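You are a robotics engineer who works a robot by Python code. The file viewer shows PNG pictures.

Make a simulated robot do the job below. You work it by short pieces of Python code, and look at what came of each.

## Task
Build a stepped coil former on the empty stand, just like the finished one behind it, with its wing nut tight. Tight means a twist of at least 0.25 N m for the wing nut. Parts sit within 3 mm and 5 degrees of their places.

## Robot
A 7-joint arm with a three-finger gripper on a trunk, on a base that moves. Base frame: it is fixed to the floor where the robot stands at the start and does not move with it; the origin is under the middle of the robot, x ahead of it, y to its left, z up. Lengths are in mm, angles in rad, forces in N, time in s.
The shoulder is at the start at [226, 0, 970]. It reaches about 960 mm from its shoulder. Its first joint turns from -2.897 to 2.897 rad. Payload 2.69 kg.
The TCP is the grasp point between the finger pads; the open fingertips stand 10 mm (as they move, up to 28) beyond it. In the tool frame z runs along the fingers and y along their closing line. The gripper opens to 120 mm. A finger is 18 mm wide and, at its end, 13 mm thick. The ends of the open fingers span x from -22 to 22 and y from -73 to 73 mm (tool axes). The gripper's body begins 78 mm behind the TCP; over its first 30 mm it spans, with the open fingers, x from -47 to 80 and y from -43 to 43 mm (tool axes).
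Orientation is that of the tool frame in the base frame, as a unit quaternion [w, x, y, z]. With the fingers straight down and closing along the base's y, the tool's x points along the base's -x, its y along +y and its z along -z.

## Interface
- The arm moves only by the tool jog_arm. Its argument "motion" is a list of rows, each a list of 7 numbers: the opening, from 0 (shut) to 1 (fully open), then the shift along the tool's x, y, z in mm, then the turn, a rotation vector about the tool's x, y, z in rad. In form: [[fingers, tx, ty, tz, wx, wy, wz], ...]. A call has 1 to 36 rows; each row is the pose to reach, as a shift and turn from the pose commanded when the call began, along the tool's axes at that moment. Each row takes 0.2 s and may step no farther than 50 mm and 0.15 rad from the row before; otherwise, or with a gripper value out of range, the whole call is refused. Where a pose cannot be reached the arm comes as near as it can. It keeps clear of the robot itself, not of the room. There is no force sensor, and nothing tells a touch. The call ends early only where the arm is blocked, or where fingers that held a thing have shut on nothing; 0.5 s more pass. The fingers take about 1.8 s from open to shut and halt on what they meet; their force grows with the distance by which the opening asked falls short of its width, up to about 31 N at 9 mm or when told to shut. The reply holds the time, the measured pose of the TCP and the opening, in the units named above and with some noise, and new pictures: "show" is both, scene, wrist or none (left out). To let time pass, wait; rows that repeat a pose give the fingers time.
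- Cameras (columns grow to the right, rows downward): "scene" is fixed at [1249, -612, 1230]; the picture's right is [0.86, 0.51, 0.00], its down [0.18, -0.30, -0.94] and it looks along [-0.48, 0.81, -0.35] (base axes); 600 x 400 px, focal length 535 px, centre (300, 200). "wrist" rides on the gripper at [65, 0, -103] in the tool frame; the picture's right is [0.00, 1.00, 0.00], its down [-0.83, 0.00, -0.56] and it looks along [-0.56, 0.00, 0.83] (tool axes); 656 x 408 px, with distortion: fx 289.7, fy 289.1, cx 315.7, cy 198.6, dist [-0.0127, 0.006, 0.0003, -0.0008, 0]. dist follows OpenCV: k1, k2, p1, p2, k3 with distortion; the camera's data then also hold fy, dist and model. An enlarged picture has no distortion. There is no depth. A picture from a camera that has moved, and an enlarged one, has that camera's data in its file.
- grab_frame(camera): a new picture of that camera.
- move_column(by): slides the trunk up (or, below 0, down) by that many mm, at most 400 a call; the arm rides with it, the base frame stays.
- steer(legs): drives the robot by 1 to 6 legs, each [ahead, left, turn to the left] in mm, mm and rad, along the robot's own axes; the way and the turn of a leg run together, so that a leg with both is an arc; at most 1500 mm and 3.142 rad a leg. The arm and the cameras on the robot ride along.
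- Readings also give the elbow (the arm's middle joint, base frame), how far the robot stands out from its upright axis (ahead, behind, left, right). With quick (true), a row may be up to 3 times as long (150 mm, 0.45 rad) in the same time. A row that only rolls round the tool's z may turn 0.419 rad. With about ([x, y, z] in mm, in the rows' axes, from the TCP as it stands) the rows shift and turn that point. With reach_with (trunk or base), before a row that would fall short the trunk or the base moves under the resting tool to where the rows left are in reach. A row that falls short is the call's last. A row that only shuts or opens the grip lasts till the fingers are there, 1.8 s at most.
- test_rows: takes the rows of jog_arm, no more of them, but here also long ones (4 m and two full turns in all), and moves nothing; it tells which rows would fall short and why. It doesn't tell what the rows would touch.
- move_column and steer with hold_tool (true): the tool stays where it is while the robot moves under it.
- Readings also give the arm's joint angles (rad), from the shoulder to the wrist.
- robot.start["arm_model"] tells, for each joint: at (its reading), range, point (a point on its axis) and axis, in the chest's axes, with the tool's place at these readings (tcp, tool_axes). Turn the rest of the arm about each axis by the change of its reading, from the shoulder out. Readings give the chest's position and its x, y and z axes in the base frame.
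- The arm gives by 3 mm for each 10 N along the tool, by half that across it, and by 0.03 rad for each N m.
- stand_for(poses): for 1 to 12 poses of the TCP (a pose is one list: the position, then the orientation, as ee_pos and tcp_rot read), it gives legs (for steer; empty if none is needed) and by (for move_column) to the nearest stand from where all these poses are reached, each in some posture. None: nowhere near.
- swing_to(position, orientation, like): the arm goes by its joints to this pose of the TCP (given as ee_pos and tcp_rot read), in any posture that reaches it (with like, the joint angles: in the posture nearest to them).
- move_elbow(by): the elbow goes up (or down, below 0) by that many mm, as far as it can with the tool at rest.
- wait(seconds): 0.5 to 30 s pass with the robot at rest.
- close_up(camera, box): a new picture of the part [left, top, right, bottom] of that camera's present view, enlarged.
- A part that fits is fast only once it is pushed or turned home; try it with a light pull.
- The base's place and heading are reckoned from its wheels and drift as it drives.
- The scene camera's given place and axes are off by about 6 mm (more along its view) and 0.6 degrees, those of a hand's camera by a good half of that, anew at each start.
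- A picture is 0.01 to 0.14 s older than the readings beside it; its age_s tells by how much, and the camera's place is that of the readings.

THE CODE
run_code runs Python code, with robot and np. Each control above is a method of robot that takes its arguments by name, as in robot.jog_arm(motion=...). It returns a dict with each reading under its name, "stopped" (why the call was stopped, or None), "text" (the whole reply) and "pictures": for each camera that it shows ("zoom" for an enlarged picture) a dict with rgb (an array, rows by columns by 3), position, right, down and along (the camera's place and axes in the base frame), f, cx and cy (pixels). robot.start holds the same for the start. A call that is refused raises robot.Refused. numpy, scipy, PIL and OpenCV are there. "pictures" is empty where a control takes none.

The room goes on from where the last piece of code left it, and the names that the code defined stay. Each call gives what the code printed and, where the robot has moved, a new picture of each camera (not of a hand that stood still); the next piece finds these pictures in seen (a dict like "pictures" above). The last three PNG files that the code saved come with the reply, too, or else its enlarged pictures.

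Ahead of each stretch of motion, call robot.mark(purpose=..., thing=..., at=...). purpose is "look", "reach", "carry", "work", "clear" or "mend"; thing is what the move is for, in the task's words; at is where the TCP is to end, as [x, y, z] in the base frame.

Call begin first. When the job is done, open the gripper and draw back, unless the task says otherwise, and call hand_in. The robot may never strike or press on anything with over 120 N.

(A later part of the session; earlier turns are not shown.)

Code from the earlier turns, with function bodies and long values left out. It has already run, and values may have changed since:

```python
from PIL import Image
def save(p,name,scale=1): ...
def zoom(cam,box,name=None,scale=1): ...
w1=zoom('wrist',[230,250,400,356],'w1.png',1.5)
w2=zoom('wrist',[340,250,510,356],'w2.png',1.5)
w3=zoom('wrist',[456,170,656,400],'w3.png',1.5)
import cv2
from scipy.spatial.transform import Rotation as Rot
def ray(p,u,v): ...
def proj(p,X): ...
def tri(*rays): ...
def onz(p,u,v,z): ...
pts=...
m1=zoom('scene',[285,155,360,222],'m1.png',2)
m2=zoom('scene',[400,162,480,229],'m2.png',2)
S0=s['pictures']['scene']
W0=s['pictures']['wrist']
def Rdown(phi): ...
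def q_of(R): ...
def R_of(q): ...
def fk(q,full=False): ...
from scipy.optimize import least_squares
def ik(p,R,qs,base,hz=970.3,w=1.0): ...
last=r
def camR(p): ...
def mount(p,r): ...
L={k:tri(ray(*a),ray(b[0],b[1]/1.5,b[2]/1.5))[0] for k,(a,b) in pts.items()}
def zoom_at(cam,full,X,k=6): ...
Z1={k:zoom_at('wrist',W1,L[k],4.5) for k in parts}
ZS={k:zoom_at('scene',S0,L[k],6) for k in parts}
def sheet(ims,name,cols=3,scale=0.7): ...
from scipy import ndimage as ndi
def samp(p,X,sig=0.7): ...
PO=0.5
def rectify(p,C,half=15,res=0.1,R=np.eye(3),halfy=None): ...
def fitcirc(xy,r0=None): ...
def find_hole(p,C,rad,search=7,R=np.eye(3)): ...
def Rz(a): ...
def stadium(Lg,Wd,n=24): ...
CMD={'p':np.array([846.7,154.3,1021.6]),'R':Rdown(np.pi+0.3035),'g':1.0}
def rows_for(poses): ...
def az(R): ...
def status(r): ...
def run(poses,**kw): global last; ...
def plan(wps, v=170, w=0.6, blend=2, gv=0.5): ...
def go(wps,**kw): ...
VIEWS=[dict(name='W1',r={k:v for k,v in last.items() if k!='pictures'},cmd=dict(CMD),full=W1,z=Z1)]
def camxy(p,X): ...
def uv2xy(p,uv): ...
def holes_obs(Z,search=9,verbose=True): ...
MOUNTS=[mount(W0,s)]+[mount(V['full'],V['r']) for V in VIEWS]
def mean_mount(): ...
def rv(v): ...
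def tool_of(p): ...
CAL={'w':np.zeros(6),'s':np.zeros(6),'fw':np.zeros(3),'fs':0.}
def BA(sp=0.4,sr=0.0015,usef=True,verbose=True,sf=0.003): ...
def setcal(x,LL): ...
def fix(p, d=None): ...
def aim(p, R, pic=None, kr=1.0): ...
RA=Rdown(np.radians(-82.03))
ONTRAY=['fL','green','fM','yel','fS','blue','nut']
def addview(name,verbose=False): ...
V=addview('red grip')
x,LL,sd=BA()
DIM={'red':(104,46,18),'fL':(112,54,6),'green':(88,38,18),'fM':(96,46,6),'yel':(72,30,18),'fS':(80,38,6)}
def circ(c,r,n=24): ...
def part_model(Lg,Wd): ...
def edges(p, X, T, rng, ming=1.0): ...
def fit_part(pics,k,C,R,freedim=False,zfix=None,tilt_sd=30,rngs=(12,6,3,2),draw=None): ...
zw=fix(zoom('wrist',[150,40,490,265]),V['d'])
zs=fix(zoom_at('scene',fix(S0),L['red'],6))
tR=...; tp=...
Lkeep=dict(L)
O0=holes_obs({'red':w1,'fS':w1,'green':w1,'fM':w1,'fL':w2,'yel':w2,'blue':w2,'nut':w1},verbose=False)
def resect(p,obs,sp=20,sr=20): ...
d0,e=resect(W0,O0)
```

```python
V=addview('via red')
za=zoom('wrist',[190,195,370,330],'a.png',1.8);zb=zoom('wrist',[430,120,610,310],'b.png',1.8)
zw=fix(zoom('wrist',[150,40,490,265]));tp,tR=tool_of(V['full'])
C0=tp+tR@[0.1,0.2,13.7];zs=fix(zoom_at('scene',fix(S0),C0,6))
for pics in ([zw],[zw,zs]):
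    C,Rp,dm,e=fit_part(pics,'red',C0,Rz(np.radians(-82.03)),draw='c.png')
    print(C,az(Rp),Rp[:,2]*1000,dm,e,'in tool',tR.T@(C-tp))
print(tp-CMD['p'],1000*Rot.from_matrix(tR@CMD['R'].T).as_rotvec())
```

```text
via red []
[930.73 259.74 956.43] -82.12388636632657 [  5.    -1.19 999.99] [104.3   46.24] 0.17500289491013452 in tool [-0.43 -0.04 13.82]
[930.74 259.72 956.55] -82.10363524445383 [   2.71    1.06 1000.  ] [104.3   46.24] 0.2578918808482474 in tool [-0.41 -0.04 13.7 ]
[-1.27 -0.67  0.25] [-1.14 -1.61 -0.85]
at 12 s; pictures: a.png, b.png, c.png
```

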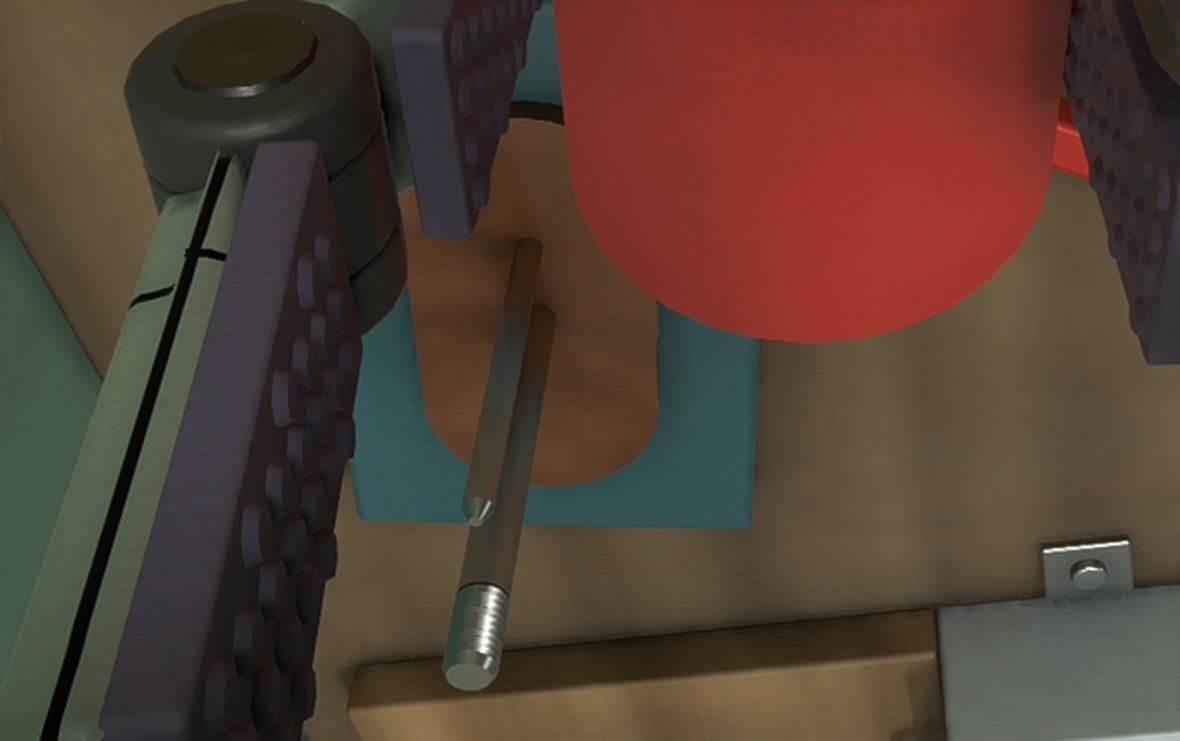

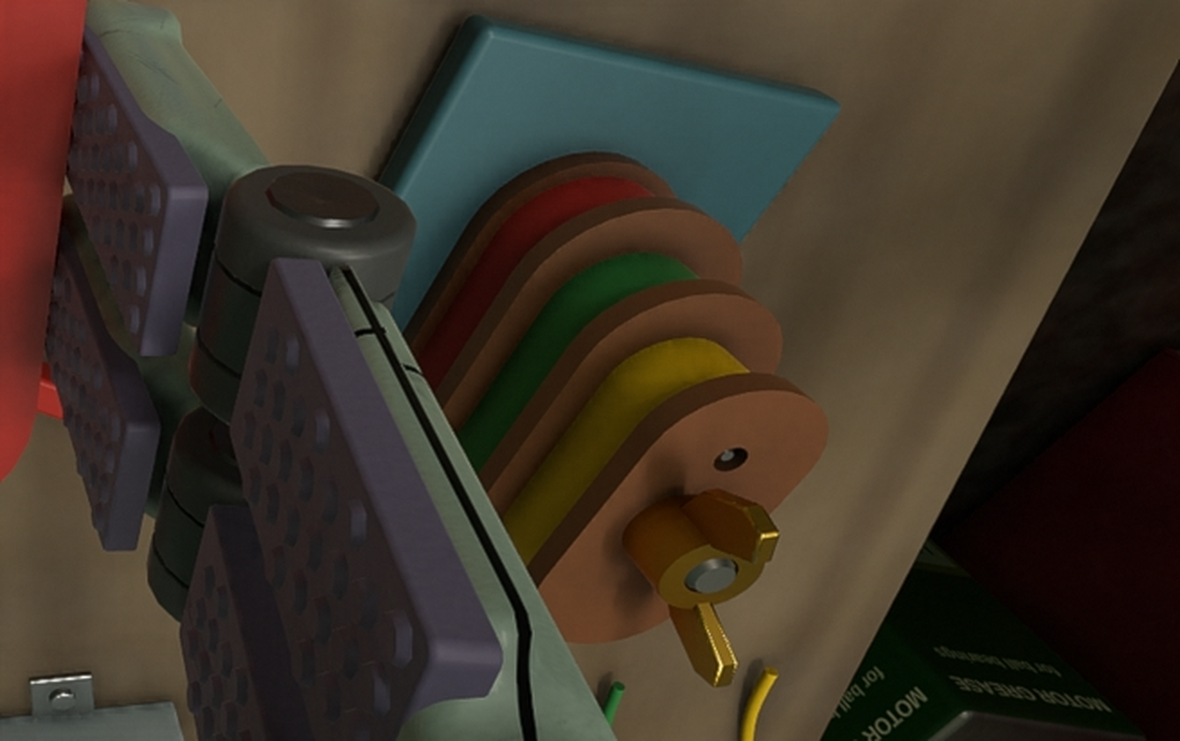

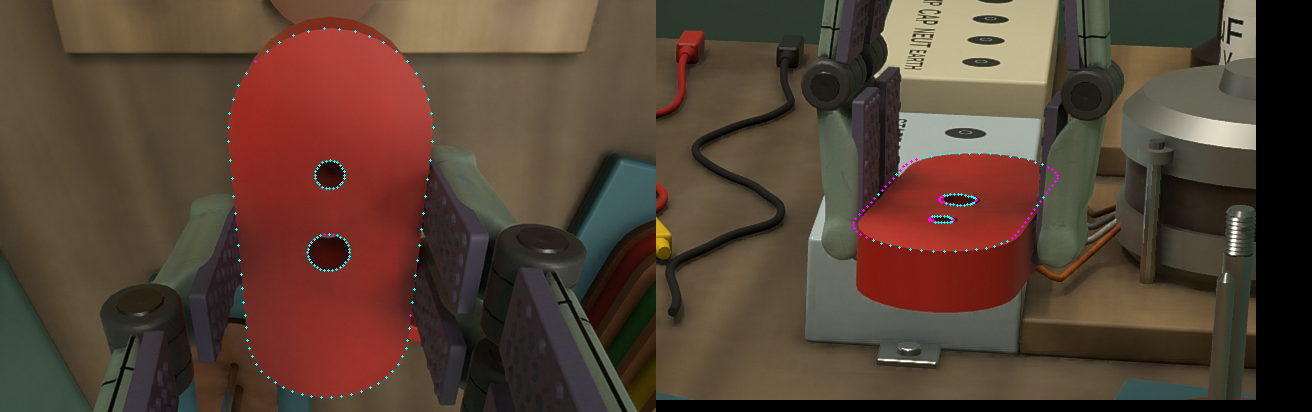

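```python
for k in ['fL','green','fM','yel','fS']:
    a0=np.arctan2(*(L[k+'_s']-L[k])[1::-1])
    pics=[fix(Z1[k],VIEWS[0]['d']),fix(ZS[k])]
    C,Rp,dm,e=fit_part(pics,k,L[k],Rz(a0),freedim=True);print(k,C-L[k],az(Rp),dm,e);DIM[k]=(dm[0],dm[1],DIM[k][2])
for nm,a,b in [('stud',(642,100),(468,676)),('pin',(612,228),(474.5,522))]:
    print(nm,tri(ray(fix(m2),a[0]/2,a[1]/2),ray(fix(za),b[0]/1.8,b[1]/1.8)))
def fit_flat(pics,dims,C,a,free=(1,1,0,1),rngs=(12,6,3,2),sel=None,draw=None,n=40):
    # level stadium: x,y,z,yaw
    P,N=stadium(dims[0],dims[1],n)
    if sel is not None: m=sel(P);P=P[m];N=N[m]
    x=np.zeros(4);C=np.array(C,float)
    def geo(x): RR=Rz(a+x[3]/100);return C+x[:3]+P@RR.T,np.cross([0,0,1],N)@RR.T
    for rng in rngs:
        X,T=geo(x);E=[edges(p,X,T,rng,2.0) for p in pics]
        def f(x):
            X,_=geo(x*free);return np.concatenate([((proj(p,X)-e[0])*e[1]).sum(1)[e[2]]/0.3 for p,e in zip(pics,E)]+[x/100])
        r=least_squares(f,x,loss='cauchy',f_scale=max(1,rng/2));x=r.x*free
    if draw:
        ims=[]
        for p,e in zip(pics,E):
            im=p['rgb'].copy()
            for (u,v),ok in zip(proj(p,geo(x)[0]),e[2]): cv2.circle(im,(int(u),int(v)),1,(0,255,255) if ok else (255,0,255),-1)
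            ims.append(im)
        if isinstance(draw,list): draw+=ims
        else: sheet(ims,draw,2,1.0)
    return C+x[:3],np.degrees(a+x[3]/100),np.median(np.abs(r.fun))*0.3
ims=[]
print(fit_flat([fix(m2)],DIM['fL'],[963.5,451.5,819.4],np.radians(-82),draw=ims))
print(fit_flat([fix(za)],DIM['fL'],[963.5,451.5,819.4],np.radians(-82),draw=ims))
print(fit_flat([fix(m2),fix(w3,d0)],DIM['fL'],[963.5,451.5,819.4],np.radians(-82),free=(1,1,1,1),rngs=(3,2)))
MC,e=tri(ray(fix(m1),588/2,161/2),ray(fix(zb),714/1.8,577/1.8));MP,e2=tri(ray(fix(m1),522/2,270/2),ray(fix(zb),731/1.8,459/1.8));print(MC,e,MP,e2)
am=np.arctan2(*(MP-MC)[1::-1]);print(np.degrees(am))
for p in (fix(m1),fix(zb)):
    im=p['rgb'].copy();z=819.4
    for k in ['red','fL','green','fM','yel','fS']:
        zz=z+(6 if DIM[k][2]==6 else 0);z+=DIM[k][2]
        for u,v in proj(p,np.r_[MC[:2],zz]+stadium(*DIM[k][:2])[0]@Rz(am).T): cv2.circle(im,(int(u),int(v)),1,(0,255,255) if DIM[k][2]==6 else (255,255,255),-1)
    ims.append(im)
sheet(ims,'a.png',2,1.0)
```

```text
fL [-0.01  0.01 -0.02] -82.00907998865421 [112.09  54.24] 0.2361827419670383
green [-0.01 -0.02 -0.04] 97.96876336354946 [88.15 38.18] 0.2130715124829123
fM [ 0.01  0.03 -0.05] -82.01683329423184 [96.03 46.21] 0.21845700409370125
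yel [-0.02  0.01  0.  ] -82.01156921018547 [72.16 30.23] 0.13621972024867995
fS [-0.    0.03 -0.05] 97.9625465854996 [80.03 38.24] 0.16957860141416303
stud (array([963.24, 450.94, 907.3 ]), array([0.38, 0.38]))
pin (array([965.38, 430.41, 890.44]), array([0.27, 0.27]))
(array([963.87, 450.79, 819.4 ]), np.float64(-84.03741630874963), np.float64(0.12055395340428196))
(array([962.56, 450.12, 819.4 ]), np.float64(-84.48515086834713), np.float64(0.230534519328081))
(array([963.76, 451.23, 819.22]), np.float64(-84.0426945786209), np.float64(0.09935197701698865))
[734.81 346.59 908.2 ] [0.65 0.65] [732.85 326.11 893.36] [0.42 0.42]
-95.47327048517803
at 12 s; pictures: a.png
```

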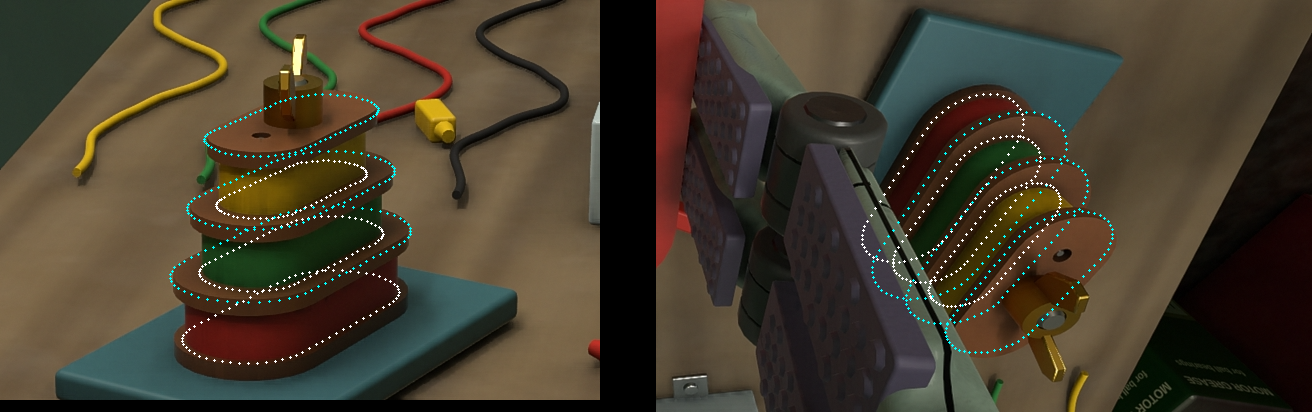

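```python
ST=np.array([963.86,450.82,819.4]);SA=np.radians(-84.05);RS=Rdown(SA)
r=go([([963.8,450.5,952],RS,None),([963.8,450.5,943.5],RS,None,40)],v=170)
def inhand(k,flip=False,guess=None,scene=True,draw=None):
    W=robot.grab_frame(camera='wrist')['pictures']['wrist'];tp,tR=tool_of(W)
    zw=fix(zoom('wrist',[150,35,490,275]));C0=tp+tR@(guess if guess is not None else HOLD[k])
    R0=tR@np.diag([1,-1,-1.])@Rz(np.pi if flip else 0)
    C,Rp,dm,e=fit_part([zw],k,C0,R0,draw=draw)
    return W,tp,tR,C,Rp,e
HOLD={'red':np.array([-0.4,0,13.8])}
W,tp,tR,C,Rp,e=inhand('red');print(C,az(Rp),Rp[:,2]*1000,e,tR.T@(C-tp))
zs=fix(zoom_at('scene',fix(S0),ST+[0,0,85],6));save(zs,'a.png',2)
zb=fix(zoom('wrist',[220,0,420,125],'b.png',1.8))
```

```text
t 14.4 stopped None ee [962.0, 451.0, 943.4] ee-cmd [-1.8  0.5 -0.1] rot err mrad [0.   0.   2.21] az -83.92 gap 46.1
   q [-1.063, 1.775, 1.407, 1.384, 1.398, 1.766, 1.414] elbow [607.9, 436.3, 1102.4] chest [408.5, 67.1, 1023.6]
[962.52 451.55 928.54] -83.8228268689409 [  2.38  -2.97 999.99] 0.15255704317279348 [-0.43 -0.02 13.77]
at 14 s; pictures: scene, wrist, a.png, b.png
```

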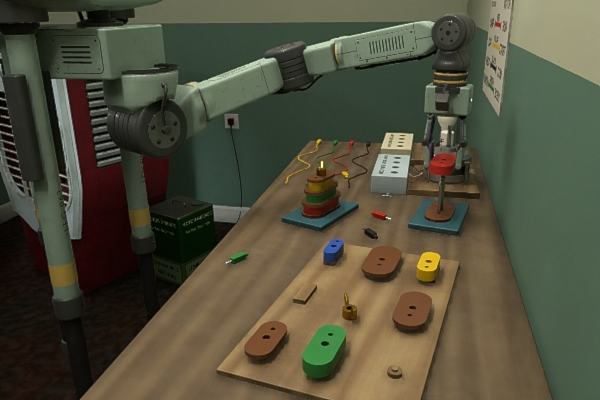

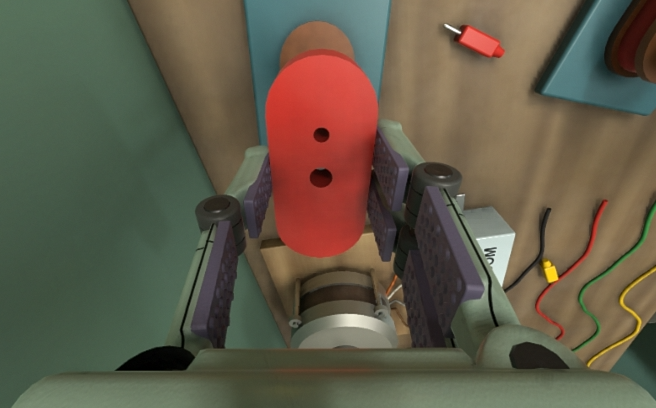

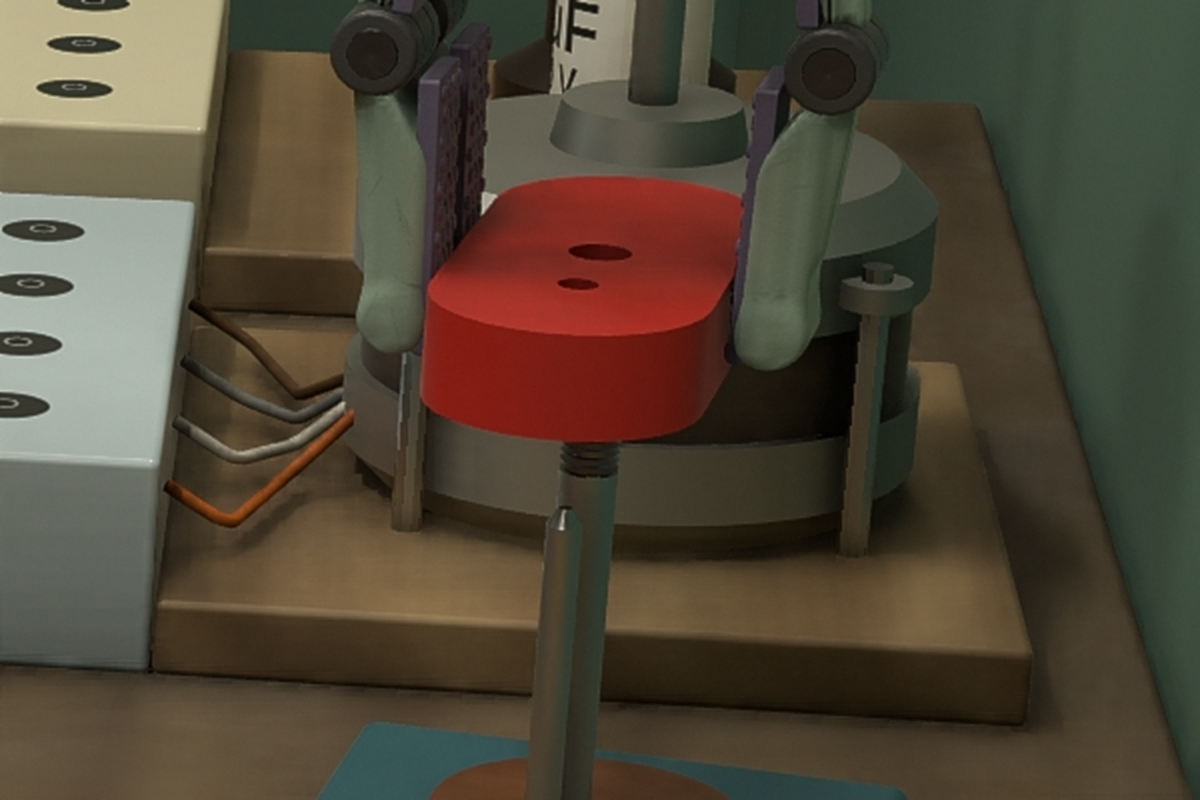

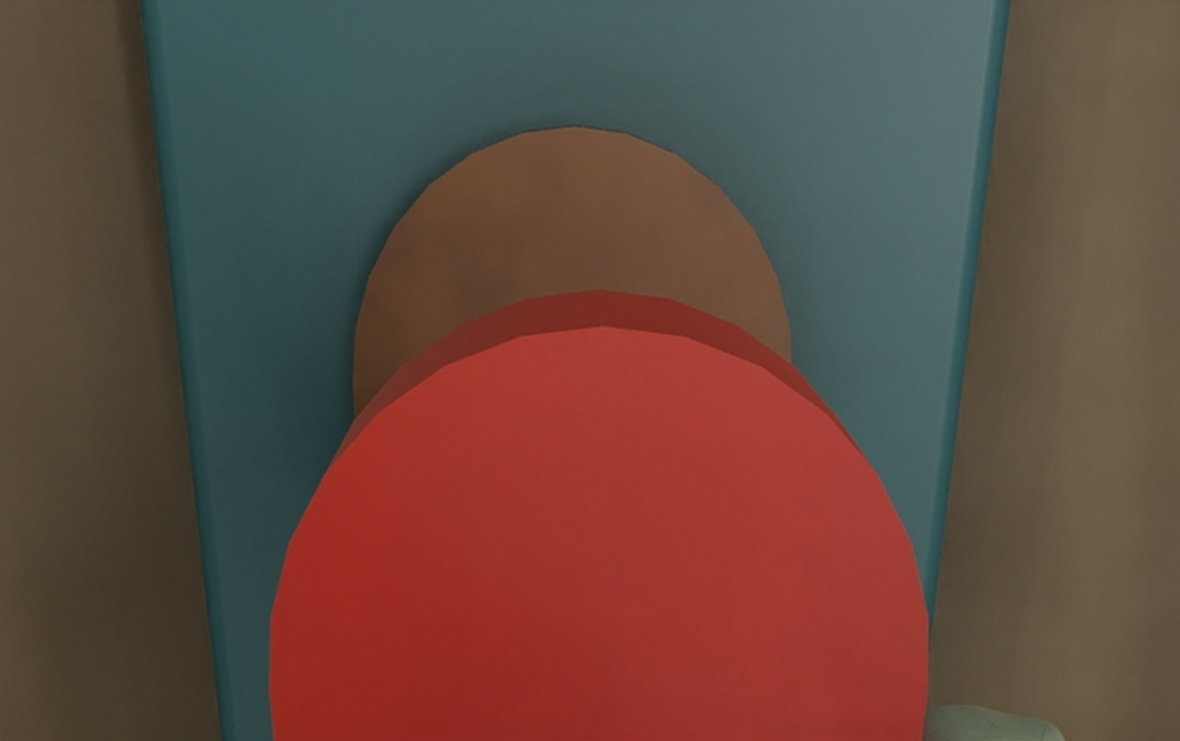

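```python
def align(k,flip=False,ref=('fL',819.4),xmin=30,draw='a.png'):
    W,tp,tR,C,Rp,e=inhand(k,flip);HOLD[k]=tR.T@(C-tp)
    print('part',C,'az %.2f'%az(Rp),'tilt',Rp[:2,2]*1000,'e %.2f'%e,'in tool',HOLD[k],'tool-cmd',tp-CMD['p'])
    ims=[];zb=fix(zoom('wrist',[220,0,420,125]));sg=-1 if flip else 1
    B,a,e=fit_flat([zb],DIM[ref[0]],np.r_[ST[:2],ref[1]],SA,free=(1,1,0,0),sel=lambda P:sg*P[:,0]>xmin,draw=ims,rngs=(10,5,3,2))
    Cb=C-Rp[:,2]*DIM[k][2]/2
    print('wrist: stand',B,'e %.2f'%e,'part-stud',(Cb-B)[:2])
    zs=fix(zoom_at('scene',fix(S0),C-[0,0,15],6))
    Cs,a,e=fit_flat([zs],DIM[k],np.r_[ST[:2]+(C-B)[:2],C[2]],np.radians(az(Rp)),sel=lambda P:np.abs(P[:,0])>24,draw=ims,rngs=(8,5,3,2))
    d=(ST-S0['position'])[:2];d/=np.linalg.norm(d);lat=np.array([d[1],-d[0]])
    print('scene: part-stud',(Cs-ST)[:2],'az %.2f'%a,'e %.2f'%e,'lateral scene %.2f wrist %.2f'%((Cs-ST)[:2]@lat,(C-B)[:2]@lat))
    sheet(ims,draw,2,1.0)
    return (Cb-B)[:2]
off=align('red')
```

```text
part [962.53 451.55 928.54] az -83.82 tilt [ 2.97 -2.71] e 0.16 in tool [-0.43 -0.02 13.77] tool-cmd [-1.25  0.61 -1.19]
wrist: stand [964.05 449.51 819.4 ] e 0.28 part-stud [-1.54  2.06]
scene: part-stud [-2.52  5.6 ] az -83.77 e 0.15 lateral scene -0.98 wrist -0.94
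Traceback (most recent call last):
  File "code22", line 14, in <module>
    off=align('red')
  File "code22", line 12, in align
    sheet(ims,draw,2,1.0)
    ~~~~~^^^^^^^^^^^^^^^^
  File "code8", line 20, in sheet
    h=max(i.shape[0] for i in ims);w=max(i.shape[1] for i in ims);rows=(len(ims)+cols-1)//cols
ValueError: max() iterable argument is empty
at 14 s; pictures: 071_zoom.png, 072_zoom.png, 073_zoom.png
```

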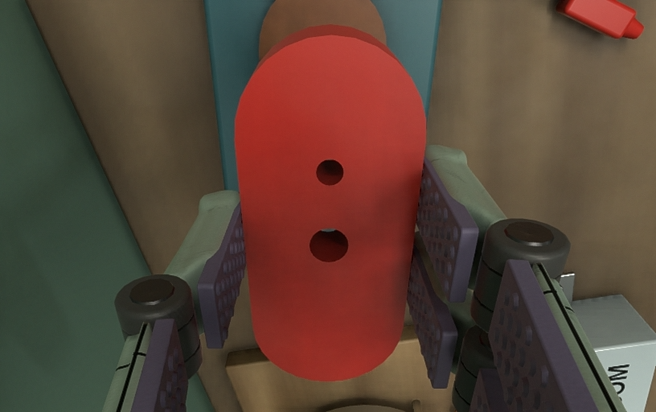

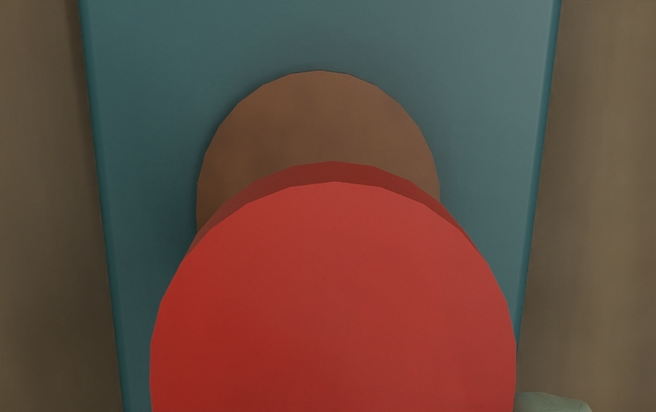

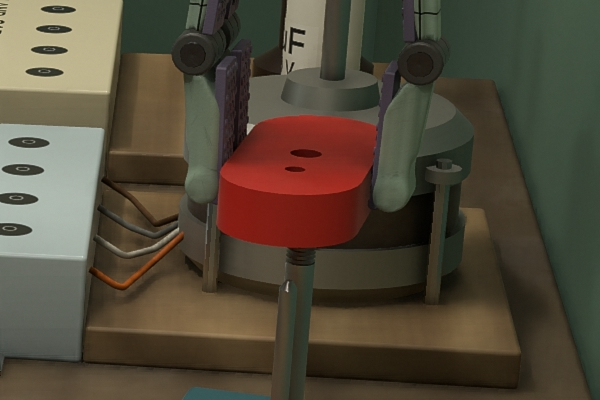

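```python
class Ims(list):
    def __bool__(self): return True
def align(k,flip=False,ref=('fL',819.4),xmin=30,draw='a.png'):
    W,tp,tR,C,Rp,e=inhand(k,flip);HOLD[k]=tR.T@(C-tp)
    print('part',C,'az %.2f'%az(Rp),'tilt',Rp[:2,2]*1000,'e %.2f'%e,'in tool',HOLD[k],'tool-cmd',tp-CMD['p'])
    ims=Ims();zb=fix(zoom('wrist',[220,0,420,125]));sg=-1 if flip else 1
    B,a,e=fit_flat([zb],DIM[ref[0]],np.r_[ST[:2],ref[1]],SA,free=(1,1,0,0),sel=lambda P:sg*P[:,0]>xmin,draw=ims,rngs=(10,5,3,2))
    Cb=C-Rp[:,2]*DIM[k][2]/2
    print('wrist: stand',B,'e %.2f'%e,'part-stud',(Cb-B)[:2])
    zs=fix(zoom_at('scene',fix(S0),C-[0,0,15],6))
    Cs,a,e=fit_flat([zs],DIM[k],np.r_[ST[:2]+(C-B)[:2],C[2]],np.radians(az(Rp)),sel=lambda P:np.abs(P[:,0])>24,draw=ims,rngs=(8,5,3,2))
    d=(ST-S0['position'])[:2];d/=np.linalg.norm(d);lat=np.array([d[1],-d[0]])
    v=Cs-zs['position'];ztop=Cs[2]+v[2]/np.linalg.norm(v[:2])*(((C-B)[:2]-(Cs-ST)[:2])@d)
    print('scene: part-stud',(Cs-ST)[:2],'az %.2f'%a,'e %.2f'%e,'lateral scene %.2f wrist %.2f'%((Cs-ST)[:2]@lat,(C-B)[:2]@lat),'top z %.2f'%ztop)
    sheet(ims,draw,2,1.0)
    return (Cb-B)[:2]
r=go([(CMD['p']+[1.5,-2.0,-2],Rdown(SA-0.003),None,20)],blend=1)
off=align('red')
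```

```text
t 15.2 stopped None ee [965.3, 449.2, 940.4] ee-cmd [ 0.   0.7 -1.1] rot err mrad [ 1.48 -1.34 -3.26] az -84.41 gap 46.1
   q [-1.059, 1.772, 1.41, 1.384, 1.401, 1.761, 1.419] elbow [612.1, 432.5, 1101.4] chest [408.5, 67.1, 1023.6]
part [965.57 451.4  926.98] az -84.33 tilt [-0.27 -1.86] e 0.15 in tool [-0.42 -0.02 13.77] tool-cmd [ 0.25  2.48 -0.76]
wrist: stand [965.37 450.93 819.4 ] e 0.21 part-stud [0.2  0.49]
scene: part-stud [0.53 0.21] az -84.39 e 0.12 lateral scene 0.56 wrist 0.32 top z 926.88
at 15 s; pictures: scene, wrist, a.png
```

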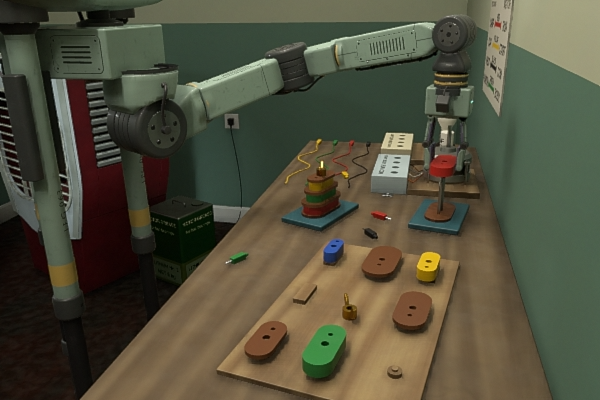

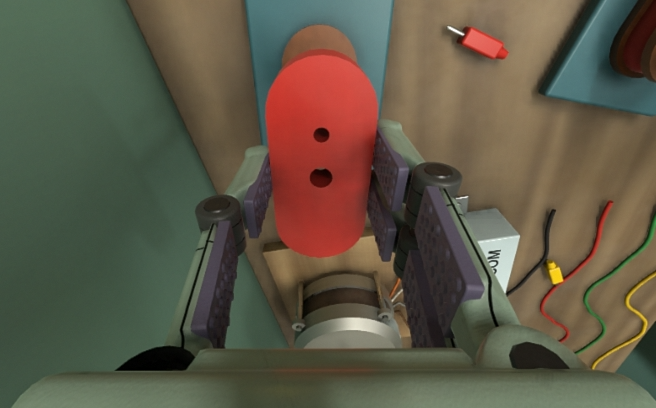

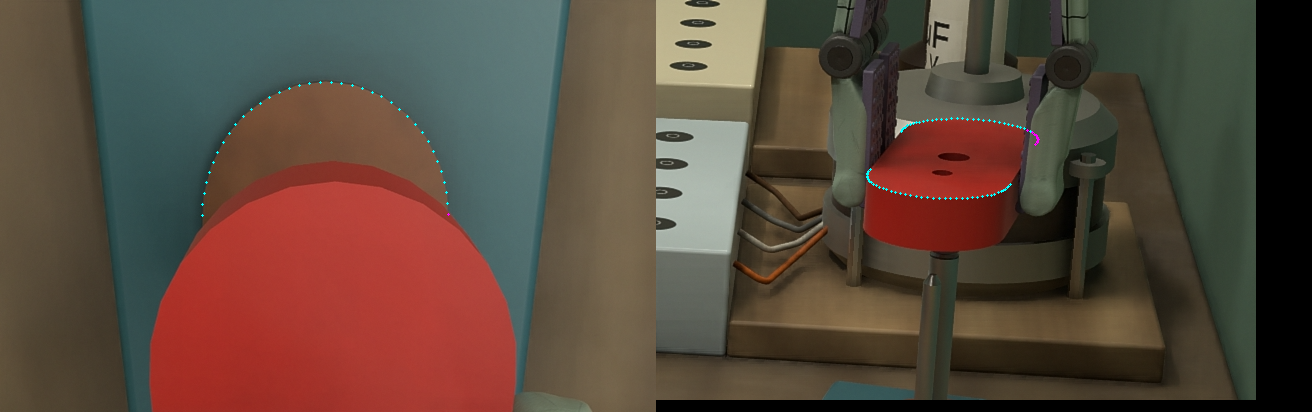

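```python
p=CMD['p']+[-0.4,-0.4,0]
r=go([(p+[0,0,-1.5],Rdown(SA),None,15),(p+[0,0,-8],None,None,18),(p+[0,0,-24],None,None,30)],blend=1)
off=align('red')
```

```text
t 16.7 stopped None ee [965.4, 449.4, 923.5] ee-cmd [0.5 1.3 6. ] rot err mrad [ 4.31 -1.19  0.87] az -84.00 gap 46.1
   q [-1.065, 1.747, 1.429, 1.407, 1.421, 1.735, 1.4] elbow [609.4, 434.4, 1092.0] chest [407.7, 66.6, 1024.0]
part [965.39 449.74 909.33] az -83.72 tilt [-5.66 -6.57] e 0.14 in tool [-0.41  0.02 13.74] tool-cmd [0.52 1.18 5.57]
wrist: stand [964.72 450.08 819.4 ] e 0.25 part-stud [ 0.72 -0.29]
scene: part-stud [ 0.51 -0.59] az -83.67 e 0.19 lateral scene 0.34 wrist 0.55 top z 909.28
at 17 s; pictures: scene, wrist, a.png
```

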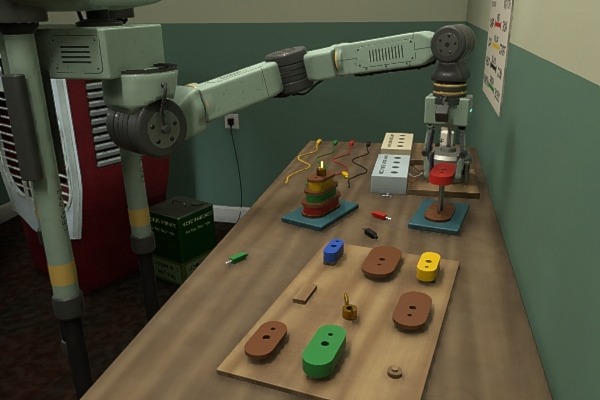

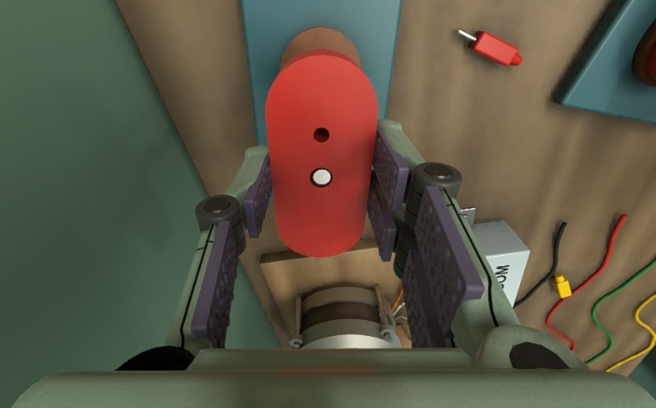

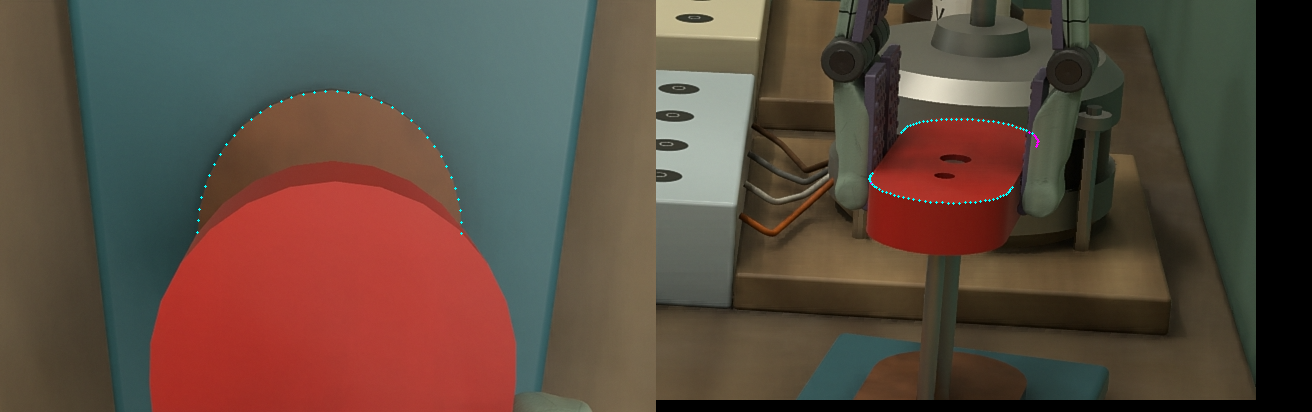

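```python
zh=fix(zoom('wrist',[266,122,376,191],'a.png',1.8))
zt=fix(m2)
im=rectify(zt,ST+[0,0,78],20,0.05,np.stack([[0.966,0.259,0],[0,0,1],[0,0,0]],1),16).astype(np.uint8).copy()
for z in range(884,912,2): cv2.putText(im,'- %d'%z,(520,int((897.4+16-z)*20)+4),0,0.5,(255,255,0))
Image.fromarray(im).save('b.png')
W,tp,tR,C,Rp,e=inhand('red')
for z in (906,907,908): print(z,find_hole(zh,np.r_[C[:2],z],3.7,3),C)
```

```text
906 (array([964.72, 451.15, 906.  ]), np.float64(4.068588156985029), np.float64(0.010488598686910766), np.float64(1.0)) [965.39 449.74 909.34]
907 (array([964.81, 450.58, 907.  ]), np.float64(4.032573970225106), np.float64(0.012573970426735581), np.float64(1.0)) [965.39 449.74 909.34]
908 (array([964.89, 450.01, 908.  ]), np.float64(3.9943087761321157), np.float64(0.01610644647773074), np.float64(1.0)) [965.39 449.74 909.34]
at 17 s; pictures: a.png, b.png
```

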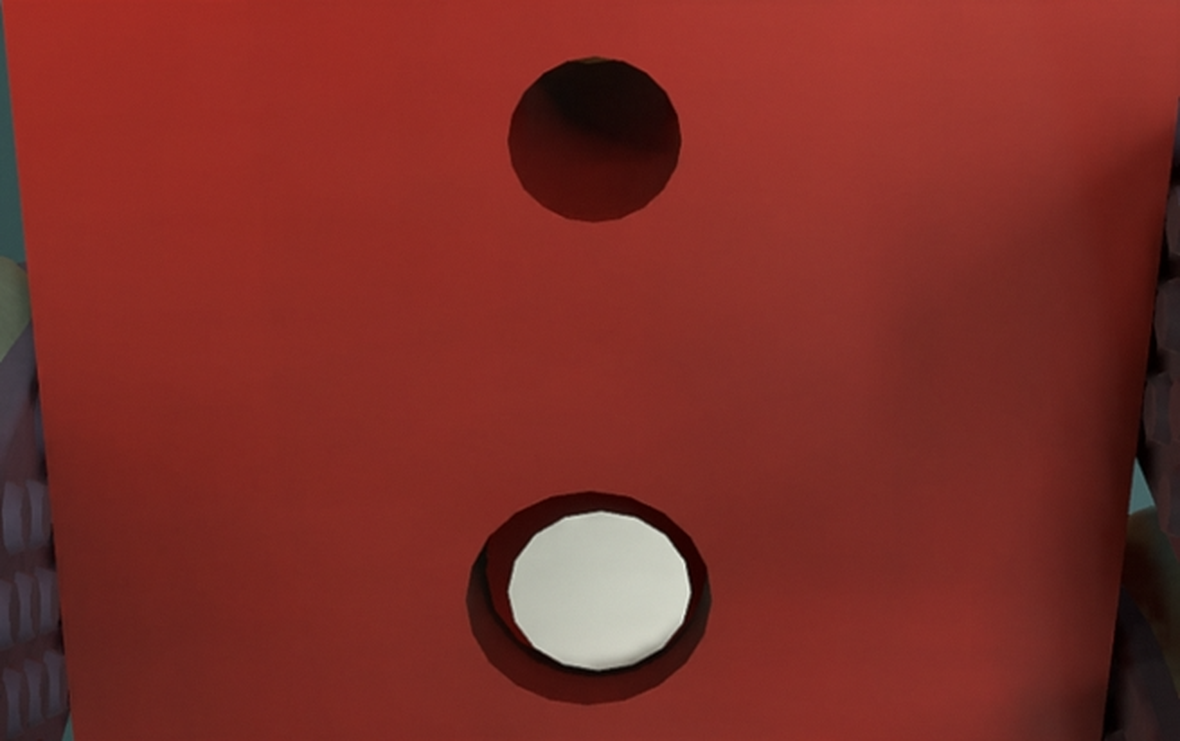

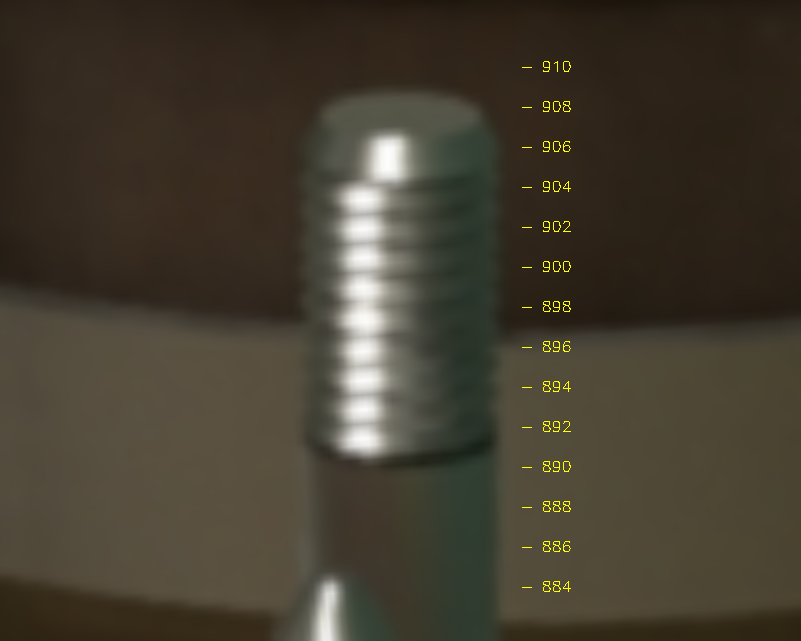

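```python
p=np.array([964.2,449.0,922.5])
r=go([(p,None,None,20),(p+[0,0,-1],None,None,4),(p+[0,0,-6],None,None,20)],blend=1)
off=align('red')
```

```text
t 18.0 stopped None ee [964.5, 450.6, 915.3] ee-cmd [ 0.3  1.6 -1.2] rot err mrad [0.   0.   6.52] az -83.68 gap 46.1
   q [-1.068, 1.738, 1.436, 1.412, 1.424, 1.728, 1.401] elbow [605.9, 436.8, 1091.5] chest [408.5, 67.0, 1023.6]
part [964.4  450.66 901.  ] az -83.73 tilt [-2.51 -3.2 ] e 0.14 in tool [-0.41  0.   13.66] tool-cmd [ 0.23  1.25 -1.83]
wrist: stand [964.07 449.92 819.4 ] e 0.26 part-stud [0.35 0.77]
scene: part-stud [-0.5   3.78] az -83.51 e 0.19 lateral scene 0.49 wrist 0.51 top z 901.94
at 18 s; pictures: scene, wrist, a.png
```

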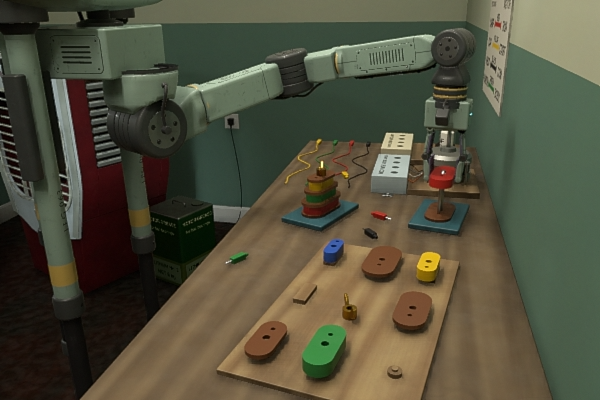

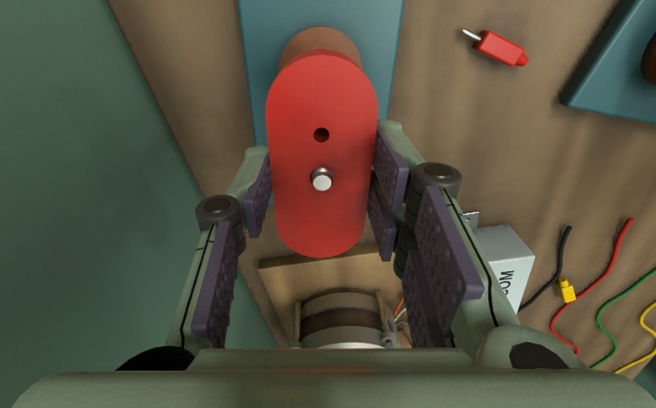

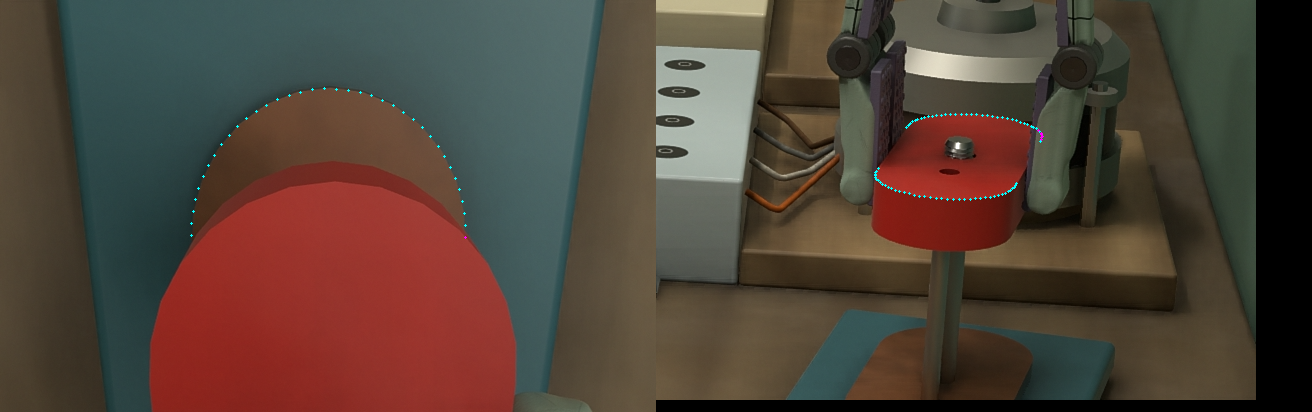

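```python
r=go([([963.9,448.7,858],Rdown(SA-0.003),None,55),([963.9,448.7,851.2],None,None,20)],blend=1)
W,tp,tR,C,Rp,e=inhand('red');print(C,az(Rp),Rp[:,2]*1000,e,tR.T@(C-tp))
def seat(k,z,draw='a.png'):
    zs=fix(zoom_at('scene',fix(S0),np.r_[ST[:2],z],6));ims=Ims()
    Cs,a,e=fit_flat([zs],DIM[k],np.r_[ST[:2],z],SA,free=(1,0,1,1),sel=lambda P:np.abs(P[:,0])>24,draw=ims,rngs=(6,4,3,2))
    sheet(ims,draw,1,1.8);print('seat',k,Cs-np.r_[ST[:2],z],'az %.2f e %.2f'%(a,e));return Cs[2]-z
seat('red',837.4)
```

```text
t 20.0 stopped None ee [963.7, 449.6, 851.3] ee-cmd [-0.2  0.9  0.1] rot err mrad [ 0.   0.  -4.6] az -84.49 gap 46.1
   q [-1.086, 1.656, 1.508, 1.463, 1.492, 1.642, 1.393] elbow [603.3, 443.3, 1055.8] chest [408.5, 67.0, 1023.6]
[964.58 449.88 839.09] -84.32357396374896 [  4.01  -2.36 999.99] 0.2161876654303488 [-0.41 -0.02 13.7 ]
seat red [-0.26  0.    0.33] az -84.11 e 0.13
at 20 s; pictures: scene, wrist, a.png
```

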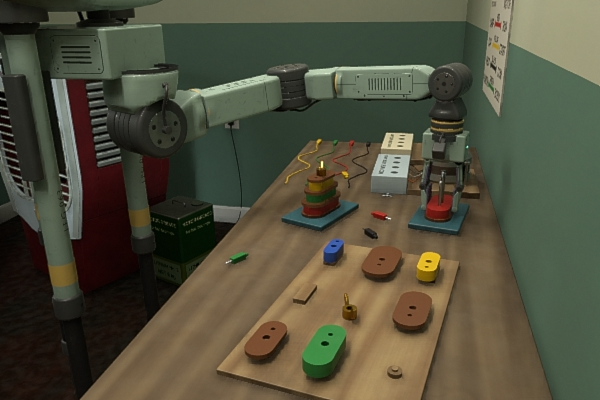

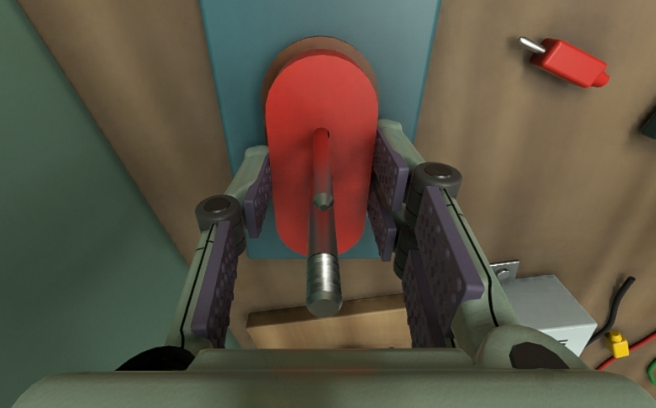

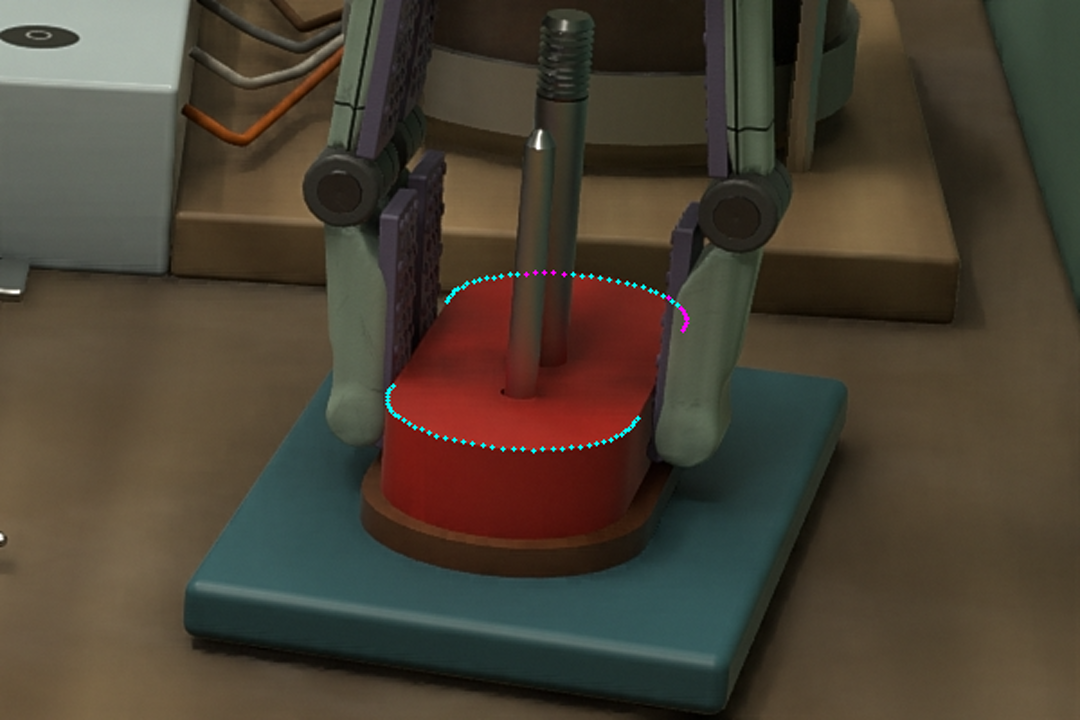

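```python
zstud=fix(zoom('wrist',[230,170,420,330]));RED_SEAT=(dict(CMD),tp,tR,C,Rp)
robot.mark(purpose='clear',thing='red step',at=[968,410,905])
p=CMD['p'].copy()
r=run([(p,CMD['R'],62/120)])
tgt=np.r_[L['fL'][:2],838.5]-[0,0.8,0.5]
robot.mark(purpose='reach',thing='large flange',at=list(map(float,tgt)))
ps=plan([(p+[0,0,40],None,74,110),([969,395,905],None,74),(tgt+[0,0,50],RA,74,200),(tgt,RA,70,80)])
r=run(ps+[(tgt,RA,44/120)])
ONTRAY.remove('fL')
V=addview('fL grip')
HOLD['fL']=np.array([0,0,17.2])
W,tp,tR,C,Rp,e=inhand('fL',draw='a.png');print(C,az(Rp),Rp[:,2]*1000,e,tR.T@(C-tp))
zs=zoom_at('scene',fix(S0),L['fL'],6);save(zs,'b.png',1.5)
```

```text
t 20.7 stopped None ee [963.7, 449.6, 851.3] ee-cmd [-0.2  0.9  0.1] rot err mrad [ 0.   0.  -4.6] az -84.49 gap 61.4
   q [-1.086, 1.656, 1.508, 1.463, 1.492, 1.642, 1.395] elbow [603.3, 443.3, 1055.8] chest [408.4, 67.0, 1023.6]
t 24.9 stopped None ee [945.9, 172.4, 837.2] ee-cmd [ 0.81  0.75 -0.8 ] rot err mrad [-5.45 -3.21 -1.83] az -82.14 gap 53.5
   q [-0.873, 1.689, 1.518, 1.995, 1.44, 1.566, 0.613] elbow [674.0, 414.7, 1069.5] chest [408.5, 67.0, 1023.8]
fL grip ['yel', 'yel_s', 'blue', 'blue_s']
[944.92 171.13 822.1 ] -81.9302529340071 [   0.33   -1.23 1000.  ] 0.22502620829439715 [ 0.54  0.17 16.45]
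at 25 s; pictures: scene, wrist, a.png, b.png
```

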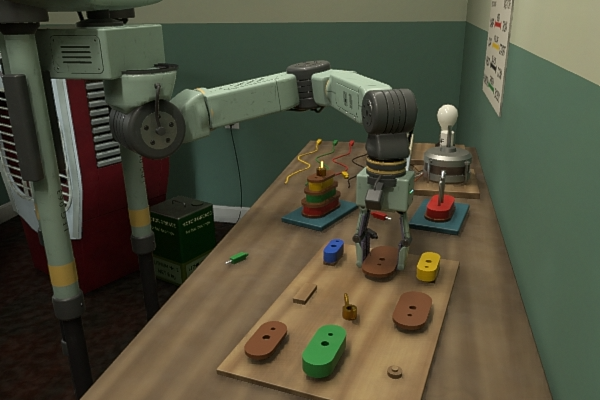

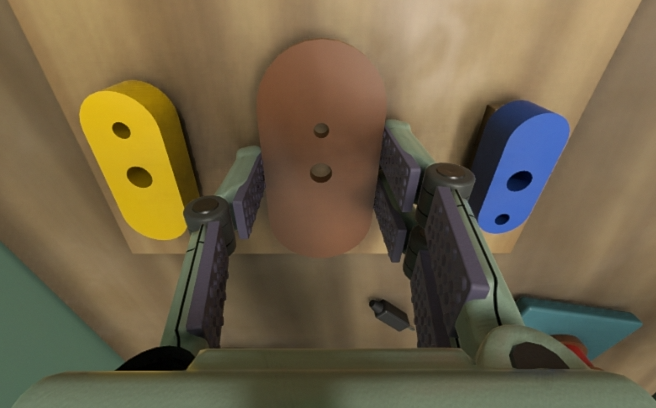

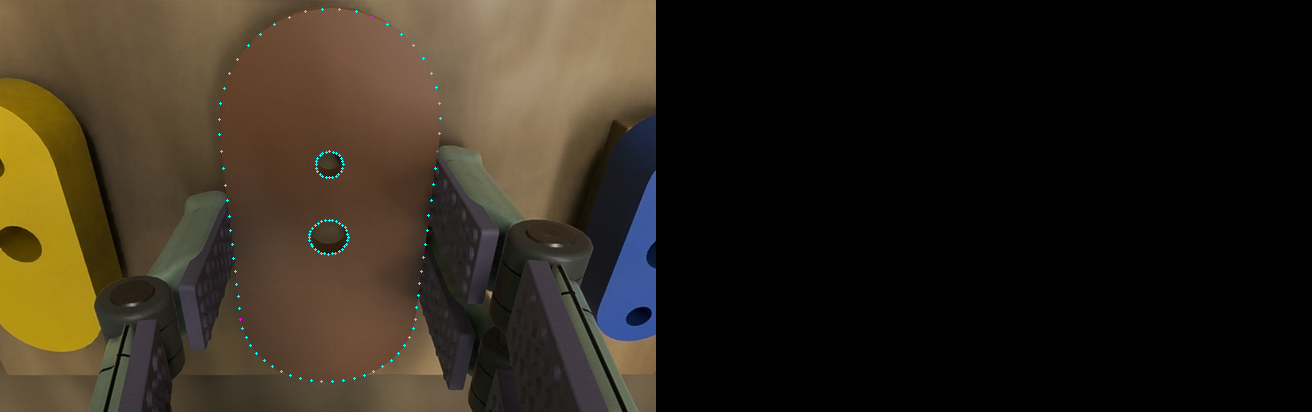

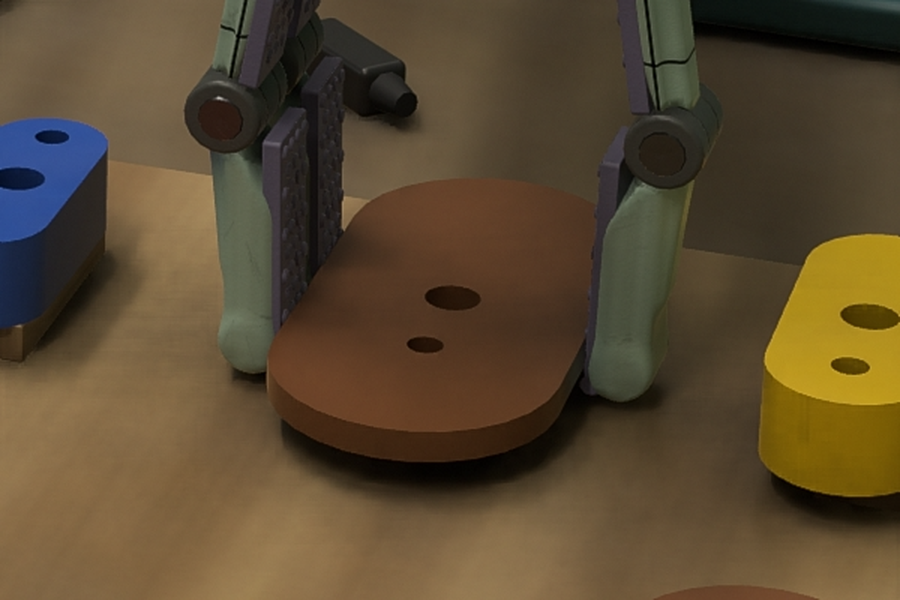

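```python
HOLD['fL']=np.array([0.3,0.05,16.5])
BIAS=np.array([-0.5,1.9,-0.6])
def cmd_for(k,ztop,R): return np.r_[ST[:2],ztop]-R@HOLD[k]-BIAS
robot.mark(purpose='carry',thing='large flange onto the stand',at=list(map(float,cmd_for('fL',843.4,RS))))
p=cmd_for('fL',907.5+6+3,RS);c=CMD['p']
r=go([(c+[0,0,35],None,None,90),(p+[-5,-75,16],RS,None),(p+[0,0,12],RS,None,130),(p,RS,None,35)],v=180)
off=align('fL',xmin=45)
zh=fix(zoom('wrist',[266,122,376,191],'b.png',1.5))
```

```text
t 28.2 stopped None ee [964.9, 451.1, 932.7] ee-cmd [ 0.52  1.88 -0.9 ] rot err mrad [-4.31  1.19 -1.95] az -84.16 gap 53.5
   q [-1.066, 1.789, 1.454, 1.386, 1.372, 1.723, 1.424] elbow [606.4, 432.0, 1108.6] chest [408.8, 66.5, 1026.2]
part [964.78 451.28 916.89] az -83.98 tilt [-4.81 -5.44] e 0.18 in tool [ 0.48  0.22 16.53] tool-cmd [ 0.55  2.59 -0.18]
wrist: stand [964.32 449.66 819.4 ] e 0.13 part-stud [0.48 1.64]
scene: part-stud [0.58 1.29] az -84.13 e 0.13 lateral scene 0.90 wrist 0.87 top z 916.79
at 28 s; pictures: scene, wrist, a.png, b.png
```

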